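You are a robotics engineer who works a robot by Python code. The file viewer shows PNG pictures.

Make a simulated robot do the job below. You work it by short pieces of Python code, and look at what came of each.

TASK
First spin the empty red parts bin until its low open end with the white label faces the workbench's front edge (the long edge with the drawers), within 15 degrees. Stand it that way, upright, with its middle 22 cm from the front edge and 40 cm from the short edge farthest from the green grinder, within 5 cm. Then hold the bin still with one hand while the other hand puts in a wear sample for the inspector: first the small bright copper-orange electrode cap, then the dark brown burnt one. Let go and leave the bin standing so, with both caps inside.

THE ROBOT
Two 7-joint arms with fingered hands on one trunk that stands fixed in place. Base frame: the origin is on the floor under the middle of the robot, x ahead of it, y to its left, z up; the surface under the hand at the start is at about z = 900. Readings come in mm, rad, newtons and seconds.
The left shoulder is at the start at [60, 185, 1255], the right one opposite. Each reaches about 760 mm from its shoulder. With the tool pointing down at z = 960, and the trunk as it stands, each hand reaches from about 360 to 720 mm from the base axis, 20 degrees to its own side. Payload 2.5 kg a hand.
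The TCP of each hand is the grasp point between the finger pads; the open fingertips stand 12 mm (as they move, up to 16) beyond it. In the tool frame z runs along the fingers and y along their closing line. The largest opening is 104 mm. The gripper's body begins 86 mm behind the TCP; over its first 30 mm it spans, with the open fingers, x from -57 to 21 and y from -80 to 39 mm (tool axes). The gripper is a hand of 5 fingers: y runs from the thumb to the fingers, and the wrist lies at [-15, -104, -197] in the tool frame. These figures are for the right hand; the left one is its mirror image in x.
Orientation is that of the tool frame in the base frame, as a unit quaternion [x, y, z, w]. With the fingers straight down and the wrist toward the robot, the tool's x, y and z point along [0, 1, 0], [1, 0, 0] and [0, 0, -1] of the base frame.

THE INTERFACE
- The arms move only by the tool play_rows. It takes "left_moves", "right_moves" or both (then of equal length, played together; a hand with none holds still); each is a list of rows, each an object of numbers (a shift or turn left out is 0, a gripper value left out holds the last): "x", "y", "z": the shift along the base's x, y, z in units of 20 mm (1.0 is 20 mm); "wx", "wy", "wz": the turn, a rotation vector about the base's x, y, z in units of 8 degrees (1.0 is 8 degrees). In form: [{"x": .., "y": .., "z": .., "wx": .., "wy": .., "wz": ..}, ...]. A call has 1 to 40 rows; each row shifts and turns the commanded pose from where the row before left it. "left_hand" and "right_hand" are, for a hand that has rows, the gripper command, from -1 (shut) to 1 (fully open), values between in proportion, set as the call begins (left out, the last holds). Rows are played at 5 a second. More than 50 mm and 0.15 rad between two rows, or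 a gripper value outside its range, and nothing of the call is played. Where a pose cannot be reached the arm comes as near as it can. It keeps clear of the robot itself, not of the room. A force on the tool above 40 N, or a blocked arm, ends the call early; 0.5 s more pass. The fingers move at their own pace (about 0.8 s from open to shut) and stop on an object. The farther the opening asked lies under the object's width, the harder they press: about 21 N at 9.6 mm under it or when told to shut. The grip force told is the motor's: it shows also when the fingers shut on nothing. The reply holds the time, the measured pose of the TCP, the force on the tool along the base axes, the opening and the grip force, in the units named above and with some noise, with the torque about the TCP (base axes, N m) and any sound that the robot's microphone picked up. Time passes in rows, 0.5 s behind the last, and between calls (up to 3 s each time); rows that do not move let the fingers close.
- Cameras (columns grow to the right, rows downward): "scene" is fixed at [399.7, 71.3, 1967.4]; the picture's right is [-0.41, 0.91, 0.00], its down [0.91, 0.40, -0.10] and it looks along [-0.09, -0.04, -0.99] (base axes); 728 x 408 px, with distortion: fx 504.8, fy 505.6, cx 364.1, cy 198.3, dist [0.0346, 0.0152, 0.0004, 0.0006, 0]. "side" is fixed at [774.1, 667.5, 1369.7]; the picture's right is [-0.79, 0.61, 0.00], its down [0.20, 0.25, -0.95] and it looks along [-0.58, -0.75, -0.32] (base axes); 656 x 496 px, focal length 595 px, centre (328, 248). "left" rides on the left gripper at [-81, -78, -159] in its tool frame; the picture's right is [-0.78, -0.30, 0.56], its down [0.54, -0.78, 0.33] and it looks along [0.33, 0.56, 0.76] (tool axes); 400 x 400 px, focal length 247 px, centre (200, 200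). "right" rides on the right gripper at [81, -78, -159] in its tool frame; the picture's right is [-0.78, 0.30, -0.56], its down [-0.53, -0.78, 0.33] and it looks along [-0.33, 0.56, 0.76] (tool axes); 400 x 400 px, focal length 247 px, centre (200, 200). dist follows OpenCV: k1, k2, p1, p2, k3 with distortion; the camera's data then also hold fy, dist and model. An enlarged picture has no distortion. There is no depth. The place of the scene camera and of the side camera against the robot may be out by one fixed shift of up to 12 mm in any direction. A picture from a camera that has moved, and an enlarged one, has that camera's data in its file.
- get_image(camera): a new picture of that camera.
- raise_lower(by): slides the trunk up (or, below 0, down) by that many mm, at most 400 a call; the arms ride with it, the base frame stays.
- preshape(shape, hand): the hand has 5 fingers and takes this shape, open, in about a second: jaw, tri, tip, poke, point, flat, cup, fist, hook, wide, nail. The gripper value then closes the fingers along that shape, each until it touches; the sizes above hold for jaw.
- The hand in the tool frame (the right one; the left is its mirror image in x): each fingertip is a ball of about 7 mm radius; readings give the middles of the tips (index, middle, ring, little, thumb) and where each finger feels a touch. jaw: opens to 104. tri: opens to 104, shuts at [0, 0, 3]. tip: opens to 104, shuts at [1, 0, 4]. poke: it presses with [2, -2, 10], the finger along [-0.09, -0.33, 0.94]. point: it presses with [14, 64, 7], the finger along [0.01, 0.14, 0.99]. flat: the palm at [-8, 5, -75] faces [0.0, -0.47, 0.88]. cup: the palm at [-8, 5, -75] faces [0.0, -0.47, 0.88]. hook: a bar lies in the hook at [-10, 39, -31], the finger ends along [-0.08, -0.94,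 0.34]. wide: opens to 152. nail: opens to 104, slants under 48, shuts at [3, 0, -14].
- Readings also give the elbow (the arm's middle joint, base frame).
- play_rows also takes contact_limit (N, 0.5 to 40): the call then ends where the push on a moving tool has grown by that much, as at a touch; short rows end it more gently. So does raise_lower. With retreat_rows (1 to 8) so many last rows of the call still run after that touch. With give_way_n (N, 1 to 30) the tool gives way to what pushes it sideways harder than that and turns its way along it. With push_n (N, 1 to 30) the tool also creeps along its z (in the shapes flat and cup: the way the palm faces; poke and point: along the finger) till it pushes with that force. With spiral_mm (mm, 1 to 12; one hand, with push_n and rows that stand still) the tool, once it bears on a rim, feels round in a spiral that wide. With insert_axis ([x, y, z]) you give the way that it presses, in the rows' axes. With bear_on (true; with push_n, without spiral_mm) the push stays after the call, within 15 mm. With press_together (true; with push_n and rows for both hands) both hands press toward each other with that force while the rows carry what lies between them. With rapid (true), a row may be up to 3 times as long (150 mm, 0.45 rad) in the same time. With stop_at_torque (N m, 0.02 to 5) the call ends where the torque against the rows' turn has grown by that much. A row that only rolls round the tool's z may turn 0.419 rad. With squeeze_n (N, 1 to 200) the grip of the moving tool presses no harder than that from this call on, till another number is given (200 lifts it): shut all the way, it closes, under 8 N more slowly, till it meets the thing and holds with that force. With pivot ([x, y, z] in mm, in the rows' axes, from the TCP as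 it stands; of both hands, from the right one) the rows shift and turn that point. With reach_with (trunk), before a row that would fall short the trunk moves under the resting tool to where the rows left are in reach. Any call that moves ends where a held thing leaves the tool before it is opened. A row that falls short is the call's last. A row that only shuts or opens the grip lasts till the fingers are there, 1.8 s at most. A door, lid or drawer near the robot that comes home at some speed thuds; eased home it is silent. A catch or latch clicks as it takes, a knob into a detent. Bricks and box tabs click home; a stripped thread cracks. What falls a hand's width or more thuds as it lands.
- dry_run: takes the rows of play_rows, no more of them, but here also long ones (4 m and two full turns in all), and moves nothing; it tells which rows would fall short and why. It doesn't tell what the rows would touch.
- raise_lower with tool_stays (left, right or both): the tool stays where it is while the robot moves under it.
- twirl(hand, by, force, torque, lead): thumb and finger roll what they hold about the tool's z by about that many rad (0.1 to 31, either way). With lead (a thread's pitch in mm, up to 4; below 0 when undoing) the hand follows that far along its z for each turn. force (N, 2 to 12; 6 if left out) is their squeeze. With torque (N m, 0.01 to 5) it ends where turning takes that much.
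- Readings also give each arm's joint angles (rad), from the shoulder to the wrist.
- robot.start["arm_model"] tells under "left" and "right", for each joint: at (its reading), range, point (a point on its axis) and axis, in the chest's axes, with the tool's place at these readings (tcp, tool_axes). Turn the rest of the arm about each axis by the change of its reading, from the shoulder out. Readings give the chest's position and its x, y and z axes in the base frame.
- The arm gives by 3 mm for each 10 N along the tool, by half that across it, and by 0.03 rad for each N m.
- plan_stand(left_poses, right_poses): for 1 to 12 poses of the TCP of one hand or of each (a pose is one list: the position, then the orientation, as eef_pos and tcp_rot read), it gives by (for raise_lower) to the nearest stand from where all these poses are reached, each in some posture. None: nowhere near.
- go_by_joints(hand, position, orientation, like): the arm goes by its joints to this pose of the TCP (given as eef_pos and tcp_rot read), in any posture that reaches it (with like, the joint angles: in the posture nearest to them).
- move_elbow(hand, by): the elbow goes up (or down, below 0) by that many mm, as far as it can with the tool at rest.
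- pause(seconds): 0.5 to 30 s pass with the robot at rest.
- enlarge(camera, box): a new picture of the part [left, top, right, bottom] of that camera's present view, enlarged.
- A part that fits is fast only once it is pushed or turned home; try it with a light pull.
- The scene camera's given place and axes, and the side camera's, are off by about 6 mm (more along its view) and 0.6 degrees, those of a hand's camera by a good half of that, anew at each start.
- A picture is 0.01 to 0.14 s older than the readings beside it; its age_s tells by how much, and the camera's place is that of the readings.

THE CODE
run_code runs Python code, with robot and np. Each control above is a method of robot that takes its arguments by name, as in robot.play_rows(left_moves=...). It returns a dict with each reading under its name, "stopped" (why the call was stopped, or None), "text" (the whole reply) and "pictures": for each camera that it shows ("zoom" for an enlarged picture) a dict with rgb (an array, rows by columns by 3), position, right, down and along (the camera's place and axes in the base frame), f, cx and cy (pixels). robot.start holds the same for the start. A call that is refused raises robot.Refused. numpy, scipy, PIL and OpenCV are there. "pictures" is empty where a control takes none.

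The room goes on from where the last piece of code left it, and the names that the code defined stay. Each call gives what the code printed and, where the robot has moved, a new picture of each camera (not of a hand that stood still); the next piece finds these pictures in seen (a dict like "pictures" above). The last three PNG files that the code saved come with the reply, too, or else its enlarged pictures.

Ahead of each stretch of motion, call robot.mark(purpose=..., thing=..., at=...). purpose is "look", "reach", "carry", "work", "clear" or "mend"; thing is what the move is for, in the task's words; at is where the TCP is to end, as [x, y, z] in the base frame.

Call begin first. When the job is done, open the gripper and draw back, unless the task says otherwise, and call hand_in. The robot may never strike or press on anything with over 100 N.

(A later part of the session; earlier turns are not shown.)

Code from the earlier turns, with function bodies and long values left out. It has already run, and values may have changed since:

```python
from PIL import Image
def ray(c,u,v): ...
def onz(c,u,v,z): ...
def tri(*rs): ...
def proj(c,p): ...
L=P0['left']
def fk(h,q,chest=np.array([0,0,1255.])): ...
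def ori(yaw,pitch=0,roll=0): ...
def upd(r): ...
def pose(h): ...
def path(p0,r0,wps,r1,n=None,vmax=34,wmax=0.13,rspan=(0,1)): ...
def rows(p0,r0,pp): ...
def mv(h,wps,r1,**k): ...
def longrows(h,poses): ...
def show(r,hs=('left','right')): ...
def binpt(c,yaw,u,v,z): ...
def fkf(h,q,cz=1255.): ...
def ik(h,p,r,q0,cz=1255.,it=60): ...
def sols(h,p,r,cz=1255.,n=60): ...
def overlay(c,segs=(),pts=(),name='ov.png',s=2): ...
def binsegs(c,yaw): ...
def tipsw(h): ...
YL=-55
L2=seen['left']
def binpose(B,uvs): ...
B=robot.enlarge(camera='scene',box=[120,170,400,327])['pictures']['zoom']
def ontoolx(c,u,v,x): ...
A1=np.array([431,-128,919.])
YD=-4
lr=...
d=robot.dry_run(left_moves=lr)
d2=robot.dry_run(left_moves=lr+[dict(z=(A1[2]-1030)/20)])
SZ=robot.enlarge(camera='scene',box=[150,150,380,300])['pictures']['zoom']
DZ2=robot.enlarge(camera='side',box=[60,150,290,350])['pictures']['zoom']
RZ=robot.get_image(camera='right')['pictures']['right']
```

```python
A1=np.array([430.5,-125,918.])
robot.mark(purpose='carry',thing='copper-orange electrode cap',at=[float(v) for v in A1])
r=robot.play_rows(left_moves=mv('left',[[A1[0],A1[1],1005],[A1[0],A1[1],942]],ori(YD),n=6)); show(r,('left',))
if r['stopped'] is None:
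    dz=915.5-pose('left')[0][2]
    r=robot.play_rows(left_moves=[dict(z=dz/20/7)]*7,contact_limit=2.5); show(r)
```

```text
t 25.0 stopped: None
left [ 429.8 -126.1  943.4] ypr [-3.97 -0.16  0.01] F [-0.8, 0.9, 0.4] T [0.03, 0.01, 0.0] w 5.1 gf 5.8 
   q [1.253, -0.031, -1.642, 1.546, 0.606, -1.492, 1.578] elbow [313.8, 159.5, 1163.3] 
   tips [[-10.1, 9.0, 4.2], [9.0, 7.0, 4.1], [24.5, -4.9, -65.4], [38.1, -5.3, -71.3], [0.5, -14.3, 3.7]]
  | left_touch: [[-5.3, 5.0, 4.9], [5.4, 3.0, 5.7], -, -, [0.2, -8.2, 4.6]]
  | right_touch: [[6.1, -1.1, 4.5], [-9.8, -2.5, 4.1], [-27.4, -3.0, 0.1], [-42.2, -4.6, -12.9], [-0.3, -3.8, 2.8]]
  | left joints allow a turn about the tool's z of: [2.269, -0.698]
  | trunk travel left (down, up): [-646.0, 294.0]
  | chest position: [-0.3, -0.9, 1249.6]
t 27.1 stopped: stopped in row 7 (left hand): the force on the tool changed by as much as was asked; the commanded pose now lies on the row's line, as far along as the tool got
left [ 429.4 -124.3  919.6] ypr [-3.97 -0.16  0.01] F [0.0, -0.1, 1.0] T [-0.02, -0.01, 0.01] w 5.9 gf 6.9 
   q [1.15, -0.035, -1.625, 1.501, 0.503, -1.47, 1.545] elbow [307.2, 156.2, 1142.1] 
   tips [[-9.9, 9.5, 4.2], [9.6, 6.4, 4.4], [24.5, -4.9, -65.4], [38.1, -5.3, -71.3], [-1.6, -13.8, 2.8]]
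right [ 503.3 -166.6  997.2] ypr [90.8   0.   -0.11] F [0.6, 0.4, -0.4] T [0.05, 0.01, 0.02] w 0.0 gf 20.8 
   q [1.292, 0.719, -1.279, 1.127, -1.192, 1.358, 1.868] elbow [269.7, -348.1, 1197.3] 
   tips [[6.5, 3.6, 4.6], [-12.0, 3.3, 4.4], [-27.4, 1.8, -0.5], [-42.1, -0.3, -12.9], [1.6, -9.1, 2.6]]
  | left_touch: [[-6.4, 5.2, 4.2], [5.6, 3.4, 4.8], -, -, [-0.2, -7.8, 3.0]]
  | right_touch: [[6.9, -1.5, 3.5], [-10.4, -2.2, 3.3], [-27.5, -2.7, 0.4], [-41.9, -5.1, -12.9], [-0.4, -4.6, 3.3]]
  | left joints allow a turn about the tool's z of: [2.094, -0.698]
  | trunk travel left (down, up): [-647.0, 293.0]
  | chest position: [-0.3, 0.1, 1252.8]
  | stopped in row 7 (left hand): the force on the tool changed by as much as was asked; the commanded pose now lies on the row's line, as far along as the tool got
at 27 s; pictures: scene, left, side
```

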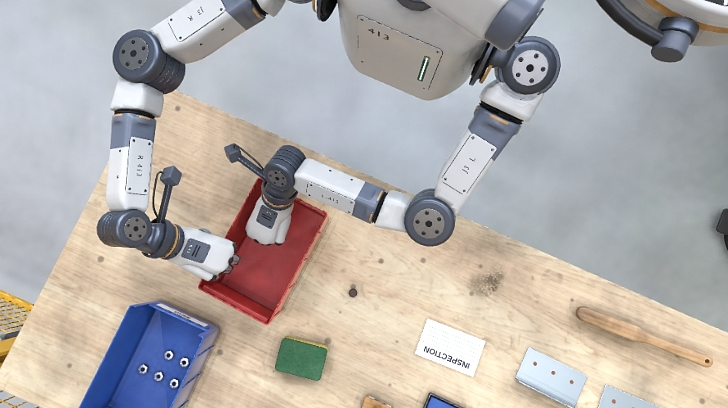

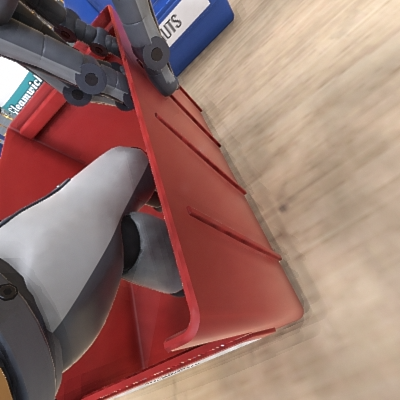

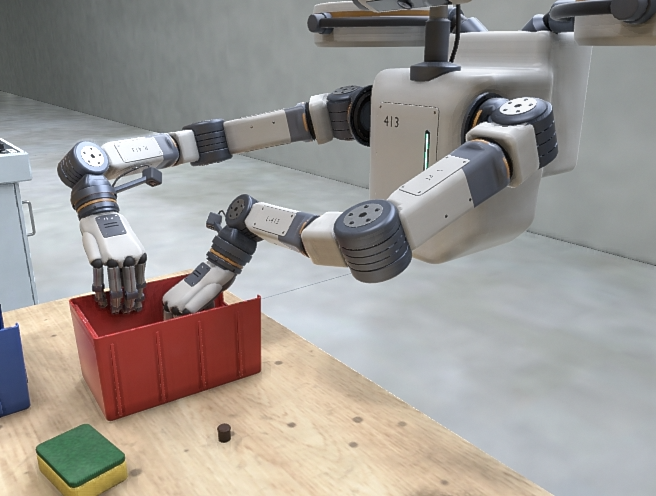

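```python
p0,_=pose('left'); up=np.array([p0[0]+1,p0[1]+22,1058])
lr=[{},{}]+mv('left',[[p0[0],p0[1],965],[p0[0],p0[1]+6,1015],up],ori(YD),n=7)
robot.mark(purpose='clear',thing='copper-orange electrode cap',at=[float(v) for v in up])
r=robot.play_rows(left_moves=lr,left_hand=-0.54); show(r)
```

```text
t 30.0 stopped: None
left [ 430.4 -104.3 1059.2] ypr [-4.14  0.4  -0.26] F [0.8, 0.0, -0.2] T [0.0, 0.0, 0.02] w 23.9 gf 0.1 
   q [1.374, 0.035, -1.368, 1.709, 0.747, -1.738, 1.438] elbow [325.2, 175.3, 1201.7] 
   tips [[-9.0, 18.8, 4.2], [9.7, 19.0, 4.1], [24.5, -7.3, -54.7], [35.8, -8.3, -61.7], [-0.7, -19.6, 3.4]]
right [ 503.2 -166.6  997.2] ypr [90.8   0.12 -0.11] F [0.4, 0.4, -0.7] T [0.03, -0.02, 0.04] w 0.0 gf 21.0 
   q [1.292, 0.719, -1.279, 1.127, -1.192, 1.358, 1.868] elbow [269.7, -348.1, 1197.3] 
   tips [[6.5, 3.6, 4.6], [-12.0, 3.3, 4.4], [-27.7, 1.9, -0.3], [-42.1, -0.3, -12.9], [1.6, -9.1, 2.6]]
  | right_touch: [[6.7, -1.5, 3.8], [-9.8, -2.3, 3.4], [-27.2, -3.0, -0.3], [-41.8, -5.1, -13.2], [0.6, -4.1, 2.7]]
  | left joints allow a turn about the tool's z of: [2.443, -1.047]
  | trunk travel left (down, up): [-647.0, 293.0]
  | chest position: [-0.3, 0.1, 1252.8]
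at 30 s; pictures: scene, left, side
```

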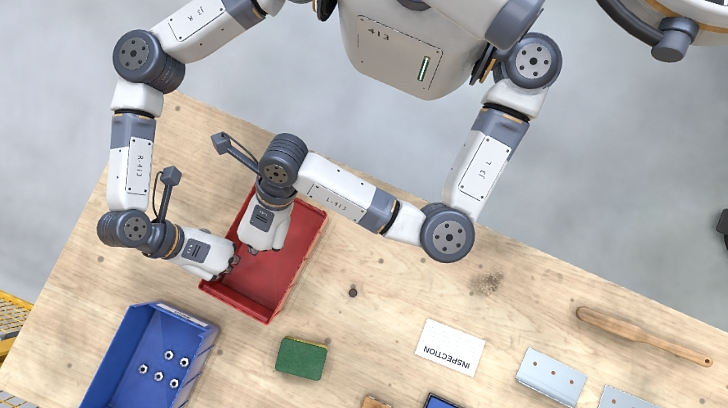

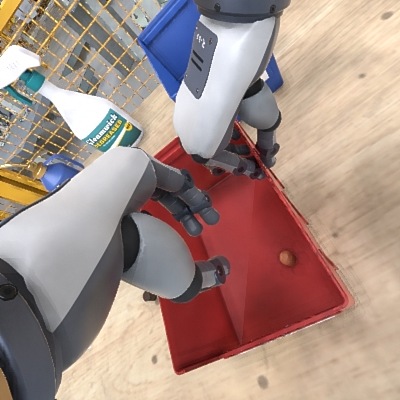

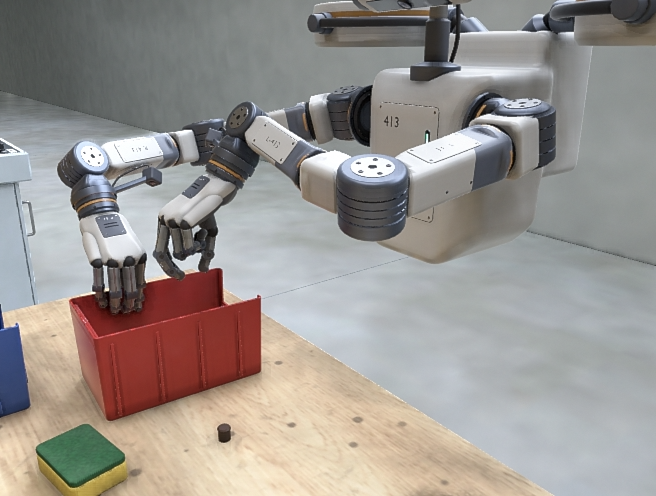

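```python
offT=ori(YL).inv().apply([-2.4,-3.6,1.2]); print(offT)
def corr(c,yaw):
    c=dict(c); c['position']=np.array(c['position'])-ori(yaw).apply(offT); return c
L3=seen['left']
def blob(c,uv,rad=11,thr=95):
    im=c['rgb'].astype(float).mean(2); u,v=map(int,uv); sub=im[v-rad:v+rad+1,u-rad:u+rad+1]<thr
    ys,xs=np.nonzero(sub); return np.array([xs.mean()+u-rad+.5,ys.mean()+v-rad+.5])
b0=blob(L,(383,246)); b2=blob(L2,(146,126)); print(b0,b2)
print(tri(ray(corr(L,0),*b0),ray(corr(L2,YL),*b2)))
print(onz(corr(L,0),*b0,909.5),onz(corr(L2,YL),*b2,909.5))
print('copper in bin',onz(corr(L3,YD),287,258,914))
LZ=robot.enlarge(camera='left',box=[120,200,330,400])['pictures']['zoom']
```

```text
[-4.03  1.57 -1.2 ]
[383.27 247.04] [146.37 126.81]
(array([486.08,  92.48, 910.18]), [1.8, 1.8])
[485.2   90.85 909.5 ] [488.01  93.44 909.5 ]
copper in bin [ 428.64 -126.56  914.  ]
at 30 s; pictures: 069_zoom.png
```

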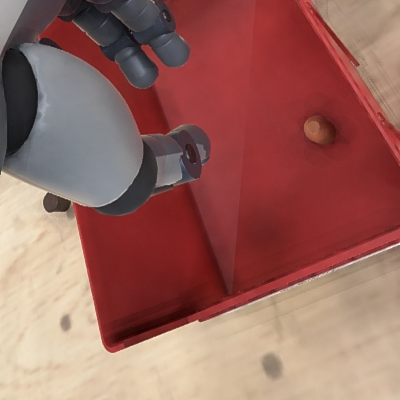

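```python
YB=-10
tgt=np.array([488,92,914.5])-ori(YB).apply([0.3,0,0])
lr=mv('left',[[455,-5,1064],[480,70,1020],[tgt[0],tgt[1],955],tgt],ori(YB),n=13)
d=robot.dry_run(left_moves=lr); print(d['text'])
if 'fall short' not in d['text']:
    robot.mark(purpose='reach',thing='dark brown burnt electrode cap',at=[float(v) for v in tgt])
    r=robot.play_rows(left_moves=lr,left_hand=-0.2); show(r); print(tgt)
    LZ=robot.enlarge(camera='left',box=[160,190,270,300])['pictures']['zoom']
    DZ=robot.enlarge(camera='side',box=[160,375,290,473])['pictures']['zoom']
```

```text
every row is in reach
left fingertips at the last pose, as now bent (base frame): [[505.0, 80.0, 909.0], [509.0, 98.0, 909.0], [486.0, 118.0, 968.0], [487.0, 129.0, 975.0], [468.0, 95.0, 910.0]]
t 33.0 stopped: None
left [490.1  91.4 912.2] ypr [-9.82 -0.13  0.34] F [-0.5, -0.7, 0.3] T [-0.03, 0.0, 0.01] w 40.3 gf 0.0 
   q [1.04, 0.695, -1.412, 1.791, 0.571, -1.117, 1.07] elbow [249.8, 340.8, 1142.9] 
   tips [[-8.1, 28.0, 3.4], [8.9, 27.4, 4.1], [24.5, -7.3, -54.7], [35.8, -8.3, -61.7], [-0.1, -29.1, 2.8]]
right [ 503.2 -166.8  997.2] ypr [90.8   0.12 -0.23] F [-0.3, -0.3, 0.5] T [0.01, -0.03, 0.12] w 0.0 gf 20.9 
   q [1.293, 0.719, -1.279, 1.127, -1.194, 1.358, 1.868] elbow [267.8, -347.2, 1198.4] 
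   tips [[6.5, 3.6, 4.6], [-12.0, 3.3, 4.4], [-27.7, 1.9, -0.3], [-43.7, -0.2, -13.3], [1.6, -9.1, 2.6]]
  | right_touch: [[7.3, -1.3, 4.5], [-9.7, -1.5, 3.5], [-27.3, -2.6, 0.2], [-42.5, -5.2, -13.6], [-0.3, -4.6, 3.1]]
  | left joints allow a turn about the tool's z of: [2.094, -2.269]
  | trunk travel left (down, up): [-647.0, 293.0]
  | chest position: [-0.3, 0.1, 1252.6]
[487.95  91.7  914.5 ]
at 33 s; pictures: scene, left, side, 072_zoom.png, 073_zoom.png
```

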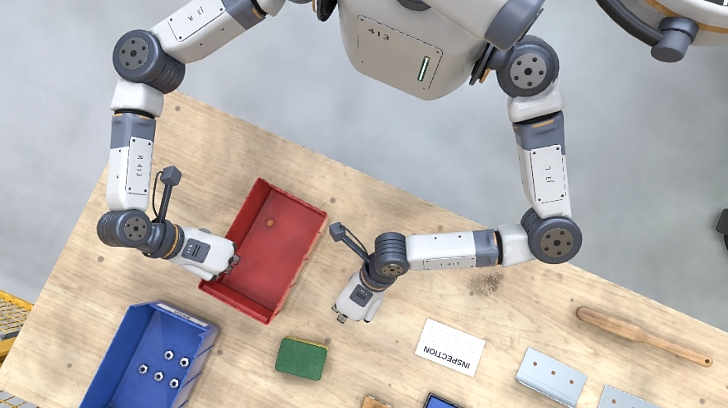

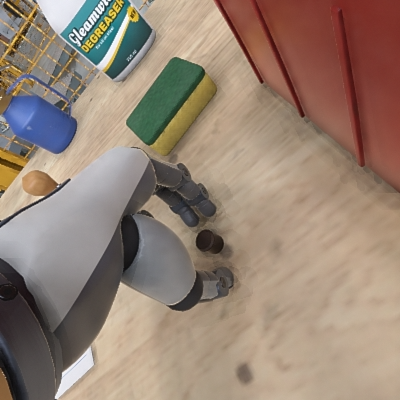

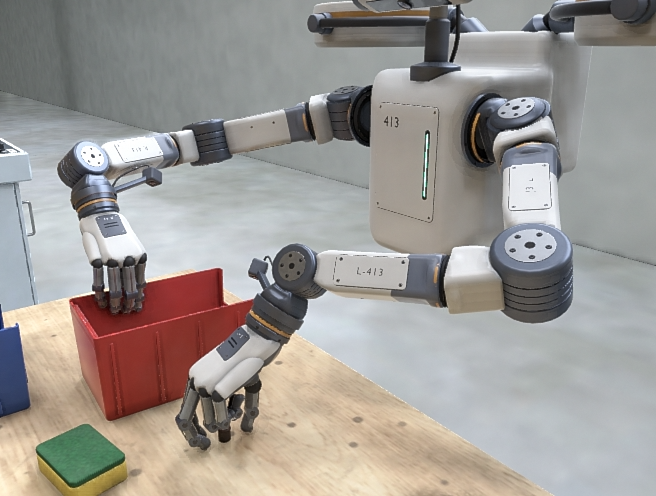

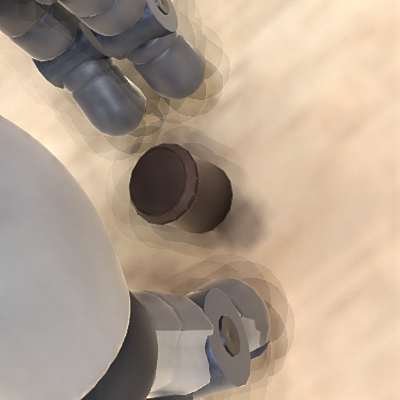

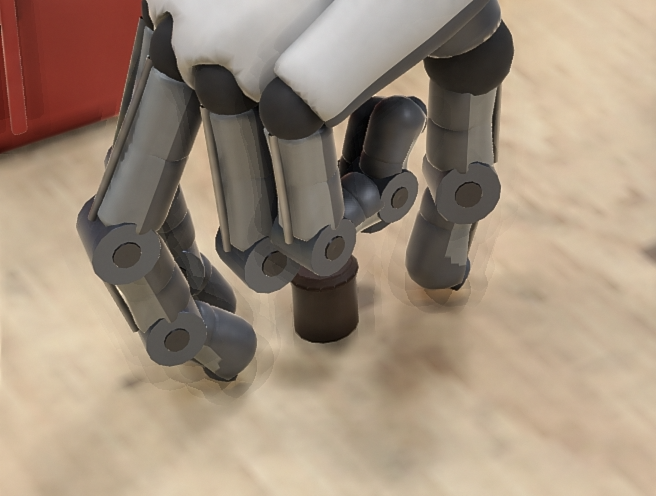

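```python
p0,r0=pose('left'); c=corr(LZ,YB)
a=r0.inv().apply(onz(c,158,182,918.3)-p0); b=r0.inv().apply(onz(c,201,202,900)-p0); print(a,b)
e=(a+b)/2; sh=r0.apply([e[0]-0.3,0,0]); sh[2]=1.0; print(sh)
if abs(e[0])<5 and abs(e[1])<5:
    sh[:2]*=0.6
    robot.mark(purpose='reach',thing='dark brown burnt electrode cap',at=[float(v) for v in p0+sh])
    r=robot.play_rows(left_moves=[dict(x=sh[0]/20,y=sh[1]/20,z=sh[2]/20)]+[{}]*5,left_hand=-1,squeeze_n=8); show(r,('left',))
    LZ=robot.enlarge(camera='left',box=[160,190,270,300])['pictures']['zoom']
    DZ=robot.enlarge(camera='side',box=[160,375,290,473])['pictures']['zoom']
```

```text
[-1.33 -1.87 -6.11] [-0.58 -2.21 12.19]
[-0.21 -1.24  1.  ]
t 34.7 stopped: None
left [489.1  90.9 913. ] ypr [-9.82 -0.13  0.34] F [-0.7, 0.0, -0.2] T [0.04, -0.02, 0.0] w 10.3 gf 8.1 
   q [1.04, 0.695, -1.412, 1.796, 0.571, -1.122, 1.073] elbow [249.8, 340.8, 1142.9] 
   tips [[-8.2, 12.3, 3.6], [8.7, 13.4, 3.7], [25.9, -7.0, -57.6], [35.7, -8.0, -64.8], [-0.2, -11.0, 3.0]]
  | left_mean force: [-0.05, 0.18, 0.07]
  | left_touch: [[-4.4, 8.6, 2.9], [6.5, 9.3, 3.9], -, -, [0.8, -5.6, 2.8]]
  | right_mean force: [-0.09, -0.24, 0.27]
  | right_touch: [[7.5, -1.0, 3.7], [-9.0, -2.3, 4.2], [-27.6, -4.1, 1.3], [-42.6, -4.6, -12.8], [-0.2, -3.7, 3.3]]
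  | left joints allow a turn about the tool's z of: [2.094, -2.269]
  | trunk travel left (down, up): [-647.0, 293.0]
  | chest position: [-0.3, 0.1, 1252.6]
at 35 s; pictures: scene, left, side, 076_zoom.png, 077_zoom.png
```

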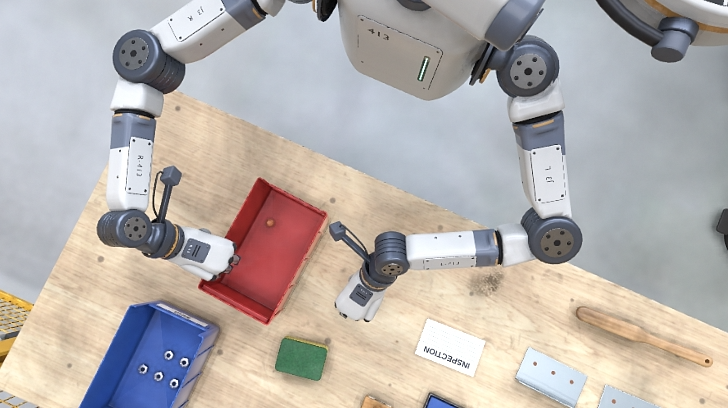

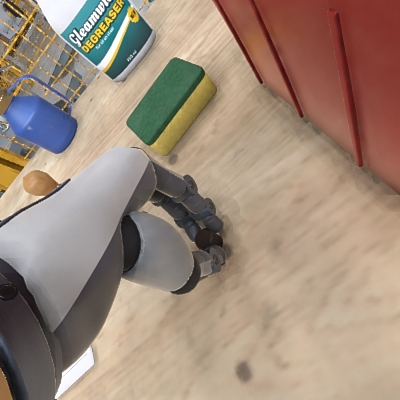

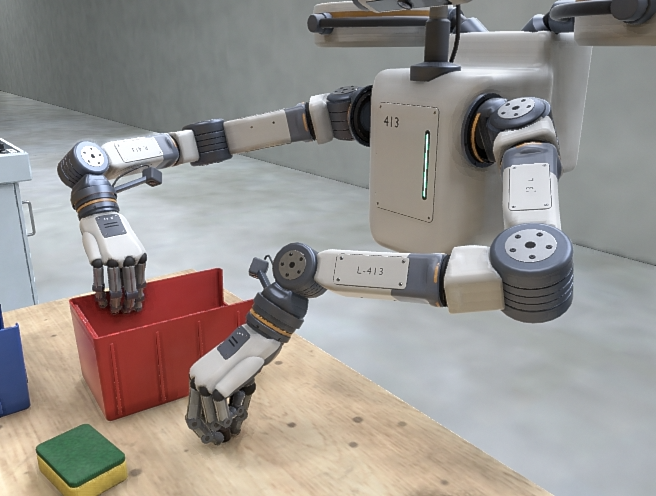

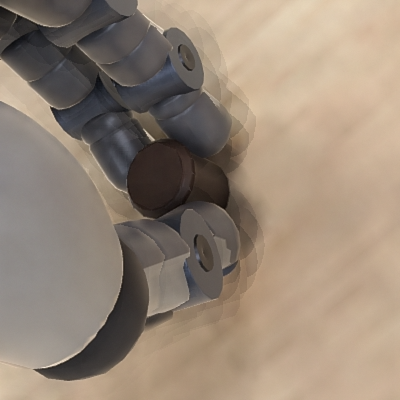

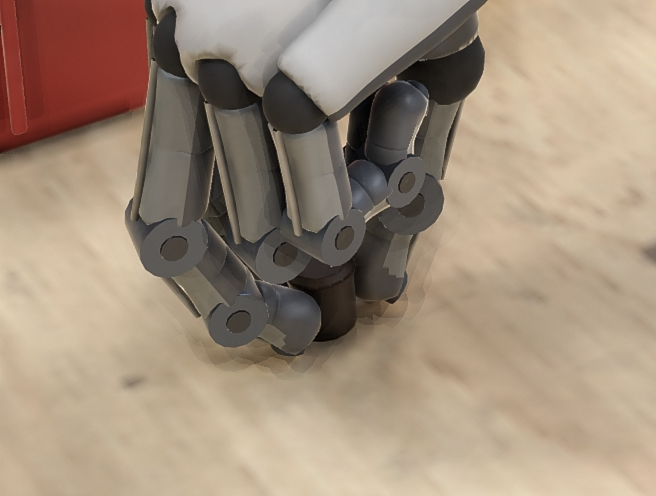

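```python
edge=[onz(SZ,401,172,1135),onz(SZ,378,257,1105),onz(SZ,408,140,1150)]; print([e-np.array([433,-130.5,1027]) for e in edge])
A2=np.array([436,-102,917.])
lr=mv('left',[[489,90,960],[478,62,1030],[455,-10,1066],[438,-85,1058],[A2[0],A2[1],1005],[A2[0],A2[1],941]],ori(YD),vmax=33,rspan=(0.1,0.6))
d=robot.dry_run(left_moves=lr+[dict(z=-1.3)]); print(len(lr),d['text'])
if 'fall short' not in d['text'] and max(e[1] for e in edge)+130.5<64:
    robot.mark(purpose='carry',thing='dark brown burnt electrode cap',at=[float(v) for v in A2])
    r=robot.play_rows(left_moves=lr); show(r,('left',))
    if r['stopped'] is None:
        dz=913.5-pose('left')[0][2]
        r=robot.play_rows(left_moves=[dict(z=dz/20/7)]*7,contact_limit=2.5); show(r)
```

```text
[array([-30.07,  49.71, 108.  ]), array([23.97, 53.51, 78.  ]), array([-49.12,  48.21, 123.  ])]
17 every row is in reach
left fingertips at the last pose, as now bent (base frame): [[446.0, -111.0, 912.0], [449.0, -93.0, 911.0], [430.0, -76.0, 973.0], [430.0, -65.0, 979.0], [424.0, -101.0, 913.0]]
t 38.4 stopped: None
left [ 434.1 -102.2  941.1] ypr [-3.97  0.07 -0.25] F [0.2, 0.3, -0.8] T [-0.01, 0.01, -0.01] w 9.6 gf 7.6 
   q [1.175, 0.058, -1.573, 1.614, 0.531, -1.513, 1.51] elbow [310.6, 180.2, 1149.3] 
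   tips [[-8.9, 10.3, 3.7], [8.5, 11.9, 3.6], [24.7, -3.6, -65.9], [37.1, -6.2, -70.9], [-0.4, -12.2, 2.7]]
  | left_touch: [[-5.4, 7.7, 3.5], [5.3, 10.0, 4.2], -, -, [0.3, -6.1, 3.0]]
  | right_touch: [[5.7, -0.4, 3.5], [-10.0, -1.5, 3.9], [-26.9, -4.3, 0.5], [-41.8, -5.0, -12.5], [0.3, -3.2, 3.4]]
  | left joints allow a turn about the tool's z of: [2.269, -0.873]
  | trunk travel left (down, up): [-647.0, 293.0]
  | chest position: [0.1, 0.1, 1254.1]
t 40.6 stopped: stopped in row 7 (left hand): the force on the tool changed by as much as was asked; the commanded pose now lies on the row's line, as far along as the tool got
left [ 435.1 -101.8  917.3] ypr [-3.97  0.07 -0.25] F [0.1, 0.5, -0.2] T [-0.01, -0.03, 0.0] w 10.2 gf 8.2 
   q [1.127, 0.052, -1.6, 1.566, 0.482, -1.461, 1.515] elbow [302.4, 180.2, 1136.0] 
   tips [[-8.9, 10.3, 3.7], [8.5, 11.9, 3.6], [24.7, -3.6, -65.9], [37.1, -6.2, -70.9], [-0.4, -12.2, 2.7]]
right [ 503.1 -166.7  997.1] ypr [90.92  0.12 -0.23] F [0.2, 0.0, 0.2] T [-0.03, -0.04, 0.1] w 0.0 gf 20.1 
   q [1.292, 0.719, -1.279, 1.126, -1.194, 1.356, 1.864] elbow [269.2, -348.8, 1199.9] 
   tips [[6.6, 3.6, 3.9], [-12.0, 3.3, 4.4], [-27.8, 1.6, -0.2], [-42.7, -0.4, -12.9], [1.6, -9.1, 2.6]]
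  | left_touch: [[-6.0, 7.5, 2.5], [4.8, 7.7, 2.7], -, -, [-0.2, -7.1, 2.8]]
  | right_touch: [[6.5, -1.7, 3.8], [-11.0, -1.9, 3.5], [-26.5, -4.3, 0.7], [-41.7, -4.4, -13.4], [0.8, -4.7, 2.7]]
  | left joints allow a turn about the tool's z of: [2.269, -0.873]
  | trunk travel left (down, up): [-648.0, 292.0]
  | chest position: [0.1, 0.1, 1254.1]
  | stopped in row 7 (left hand): the force on the tool changed by as much as was asked; the commanded pose now lies on the row's line, as far along as the tool got
at 41 s; pictures: scene, left, side
```

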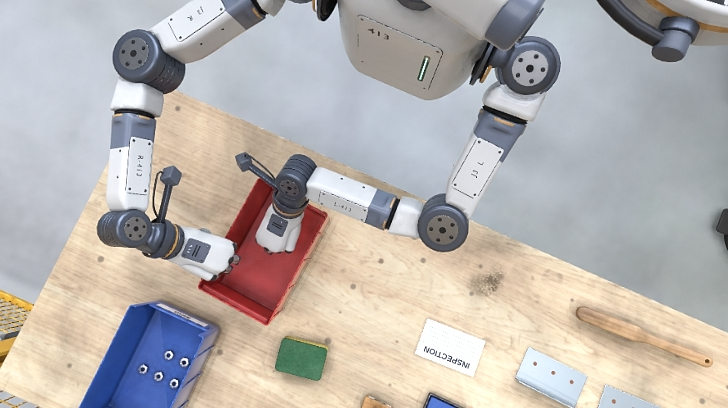

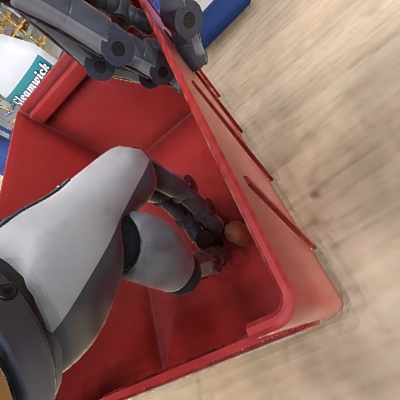

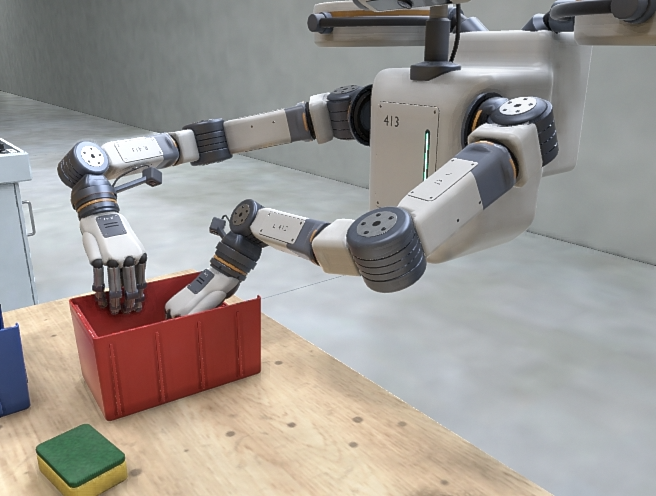

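```python
p0,_=pose('left'); up=np.array([450,110,1130.])
lr=[{},{}]+mv('left',[[p0[0],p0[1],970],[p0[0],p0[1]+2,1040],[440,-40,1100],up],ori(-10),n=13,rspan=(0.45,1))
d=robot.dry_run(left_moves=lr); print(d['text'])
if 'fall short' not in d['text']:
    robot.mark(purpose='clear',thing='dark brown burnt electrode cap',at=[float(v) for v in up])
    r=robot.play_rows(left_moves=lr,left_hand=-0.48); show(r)
    B=robot.enlarge(camera='scene',box=[120,170,400,327])['pictures']['zoom']
```

```text
every row is in reach
left fingertips at the last pose, as now bent (base frame): [[459.0, 100.0, 1125.0], [463.0, 117.0, 1125.0], [450.0, 136.0, 1195.0], [451.0, 148.0, 1200.0], [438.0, 112.0, 1126.0]]
t 44.6 stopped: None
left [ 449.8  111.1 1129.5] ypr [-9.82 -0.07  0.09] F [1.1, 0.0, 1.0] T [-0.01, -0.04, -0.01] w 27.7 gf 0.0 
   q [1.401, 0.813, -1.098, 2.091, 1.079, -1.592, 0.977] elbow [255.1, 370.7, 1234.0] 
   tips [[-8.9, 20.5, 4.8], [9.0, 20.5, 3.5], [25.3, -6.8, -55.0], [36.3, -8.3, -62.2], [-0.6, -21.3, 3.2]]
right [ 503.1 -166.8  997.2] ypr [90.8   0.12 -0.11] F [0.3, -0.4, 0.3] T [0.02, -0.03, 0.05] w 0.0 gf 21.0 
   q [1.281, 0.716, -1.281, 1.121, -1.196, 1.347, 1.855] elbow [267.8, -349.3, 1202.8] 
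   tips [[7.4, 3.5, 3.8], [-12.0, 3.3, 4.4], [-27.8, 1.6, -0.2], [-42.1, -0.4, -12.9], [1.6, -9.1, 2.6]]
  | right_touch: [[7.8, -1.0, 5.1], [-10.3, -2.1, 4.3], [-27.3, -4.6, 0.1], [-41.6, -6.1, -13.3], [0.3, -3.9, 2.9]]
  | left joints allow a turn about the tool's z of: [3.316, -2.618]
  | trunk travel left (down, up): [-648.0, 292.0]
  | chest position: [-0.6, 0.0, 1258.4]
at 45 s; pictures: scene, left, side, 085_zoom.png
```

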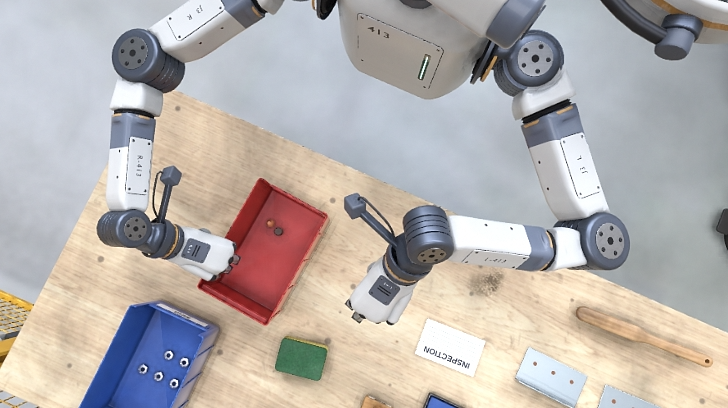

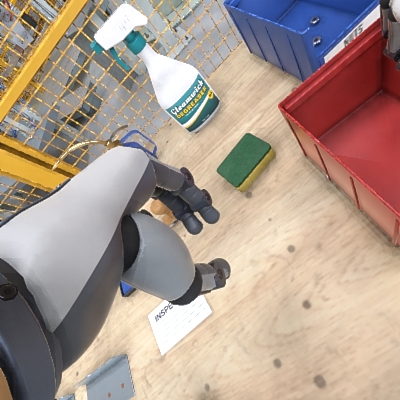

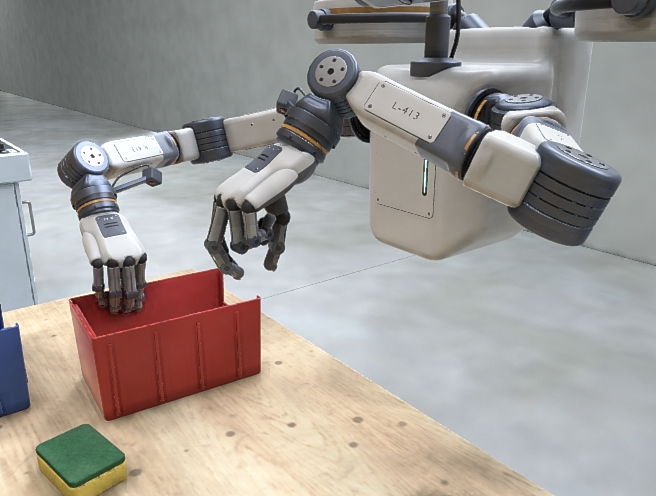

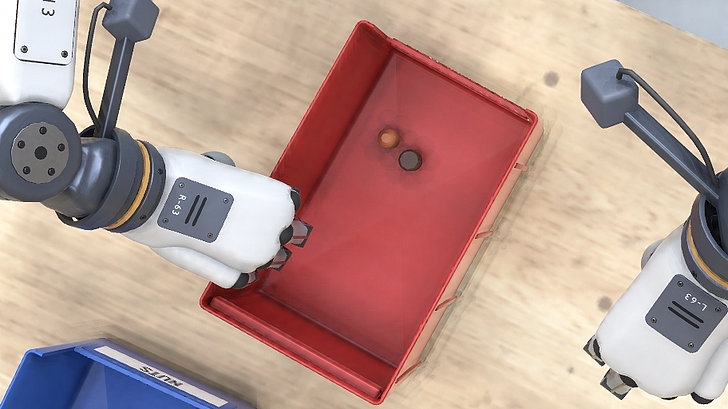

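```python
p0,r0=pose('right'); up=np.array([485,-225,1140.])
rr=[{},{},{}]+mv('right',[[p0[0],p0[1],1055],up],ori(85),n=8,rspan=(0.4,1))
d=robot.dry_run(right_moves=rr); print(d['text'])
if 'fall short' not in d['text']:
    robot.mark(purpose='clear',thing='red parts bin',at=[float(v) for v in up])
    r=robot.play_rows(right_moves=rr,right_hand=0.1); show(r)
    B=robot.enlarge(camera='scene',box=[120,170,400,327])['pictures']['zoom']
    DZ2=robot.enlarge(camera='side',box=[50,230,290,430])['pictures']['zoom']
```

```text
every row is in reach
right fingertips at the last pose, as now bent (base frame): [[477.0, -221.0, 1136.0], [495.0, -223.0, 1136.0], [512.0, -226.0, 1140.0], [525.0, -230.0, 1153.0], [482.0, -234.0, 1137.0]]
t 48.2 stopped: None
left [ 449.9  110.9 1129.4] ypr [-9.82 -0.07  0.09] F [0.9, -0.9, 0.5] T [-0.03, 0.05, 0.0] w 27.7 gf 0.0 
   q [1.401, 0.812, -1.098, 2.091, 1.079, -1.593, 0.979] elbow [255.7, 369.7, 1234.5] 
   tips [[-8.9, 20.5, 4.8], [9.0, 20.5, 3.5], [25.3, -6.8, -55.0], [36.3, -8.3, -62.2], [-0.6, -21.3, 3.2]]
right [ 482.6 -225.3 1139.6] ypr [85.18  0.22 -0.24] F [0.3, -0.3, 0.2] T [0.02, -0.02, 0.01] w 55.8 gf 0.0 
   q [1.538, 0.887, -1.199, 1.208, -1.127, 1.607, 2.053] elbow [246.2, -381.5, 1256.5] 
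   tips [[6.0, 36.0, 3.5], [-10.7, 35.7, 4.3], [-28.0, 35.8, 0.1], [-42.1, 38.1, -11.9], [-0.4, -36.2, 3.2]]
  | right joints allow a turn about the tool's z of: [0.698, -0.698]
  | trunk travel left (down, up): [-653.0, 287.0]
  | chest position: [-0.6, 0.0, 1258.4]
at 48 s; pictures: scene, right, side, 089_zoom.png, 090_zoom.png
```

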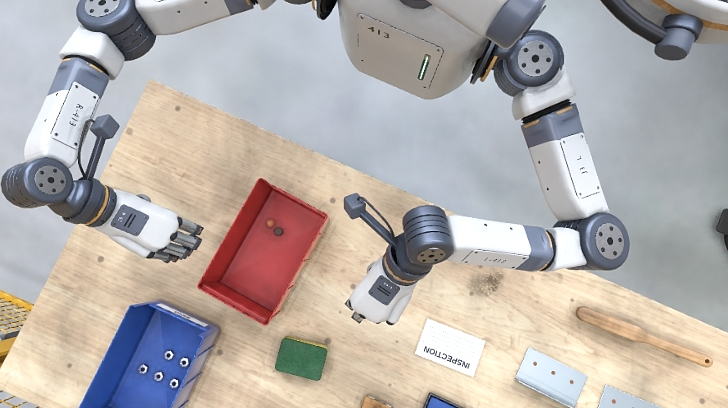

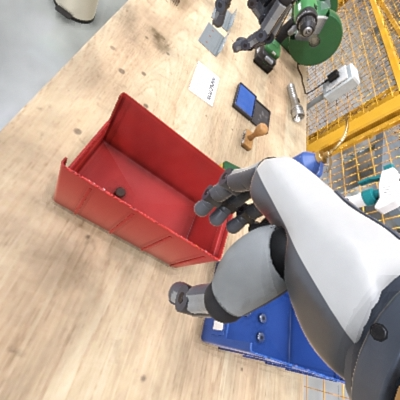

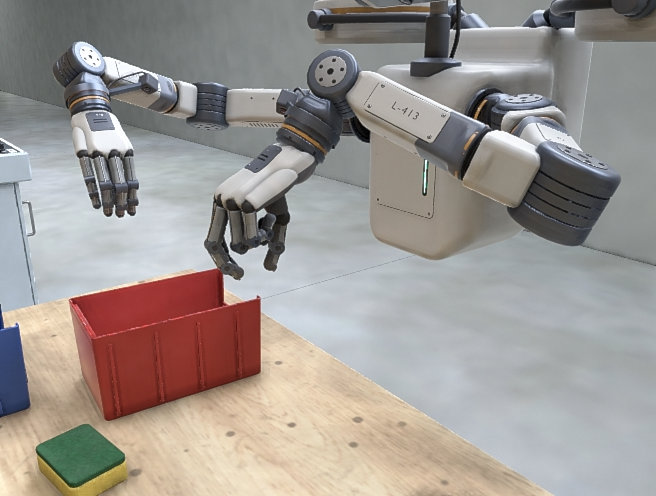

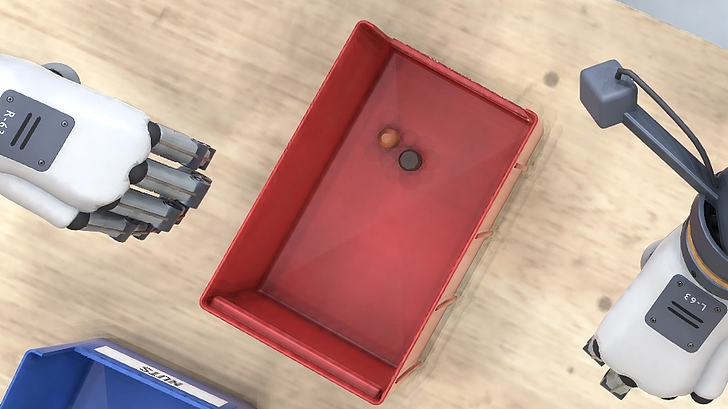

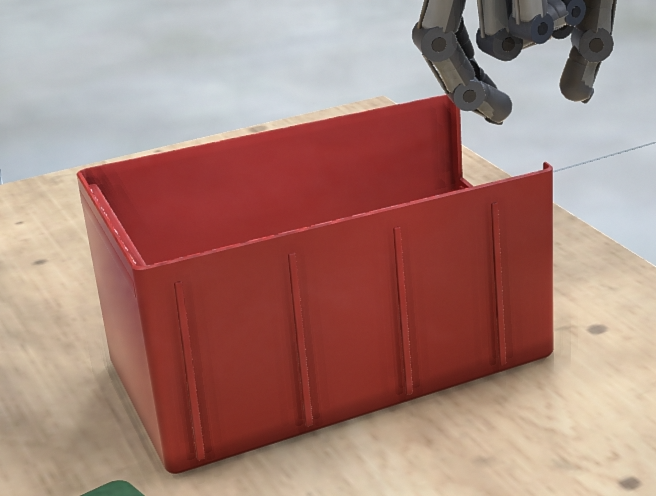

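```python
c3,y3=binpose(B,[(361,18),(540,114),(380,407),(198,305)]); print('bin',c3,'yaw',y3,'from front',c3[0]-253.5,'from right',c3[1]+499.3)
print('caps',onz(B,389,138,914),onz(B,410,160,918))
```

```text
bin [477.84 -98.64] yaw -4.390695456703571 from front 224.34081637079987 from right 400.6632849407616
caps [ 429.75 -129.03  914.  ] [ 438.69 -105.64  918.  ]
at 48 s; pictures: none, as the robot has not moved
```

Request:
hand_in()

```text
Handed in.
```

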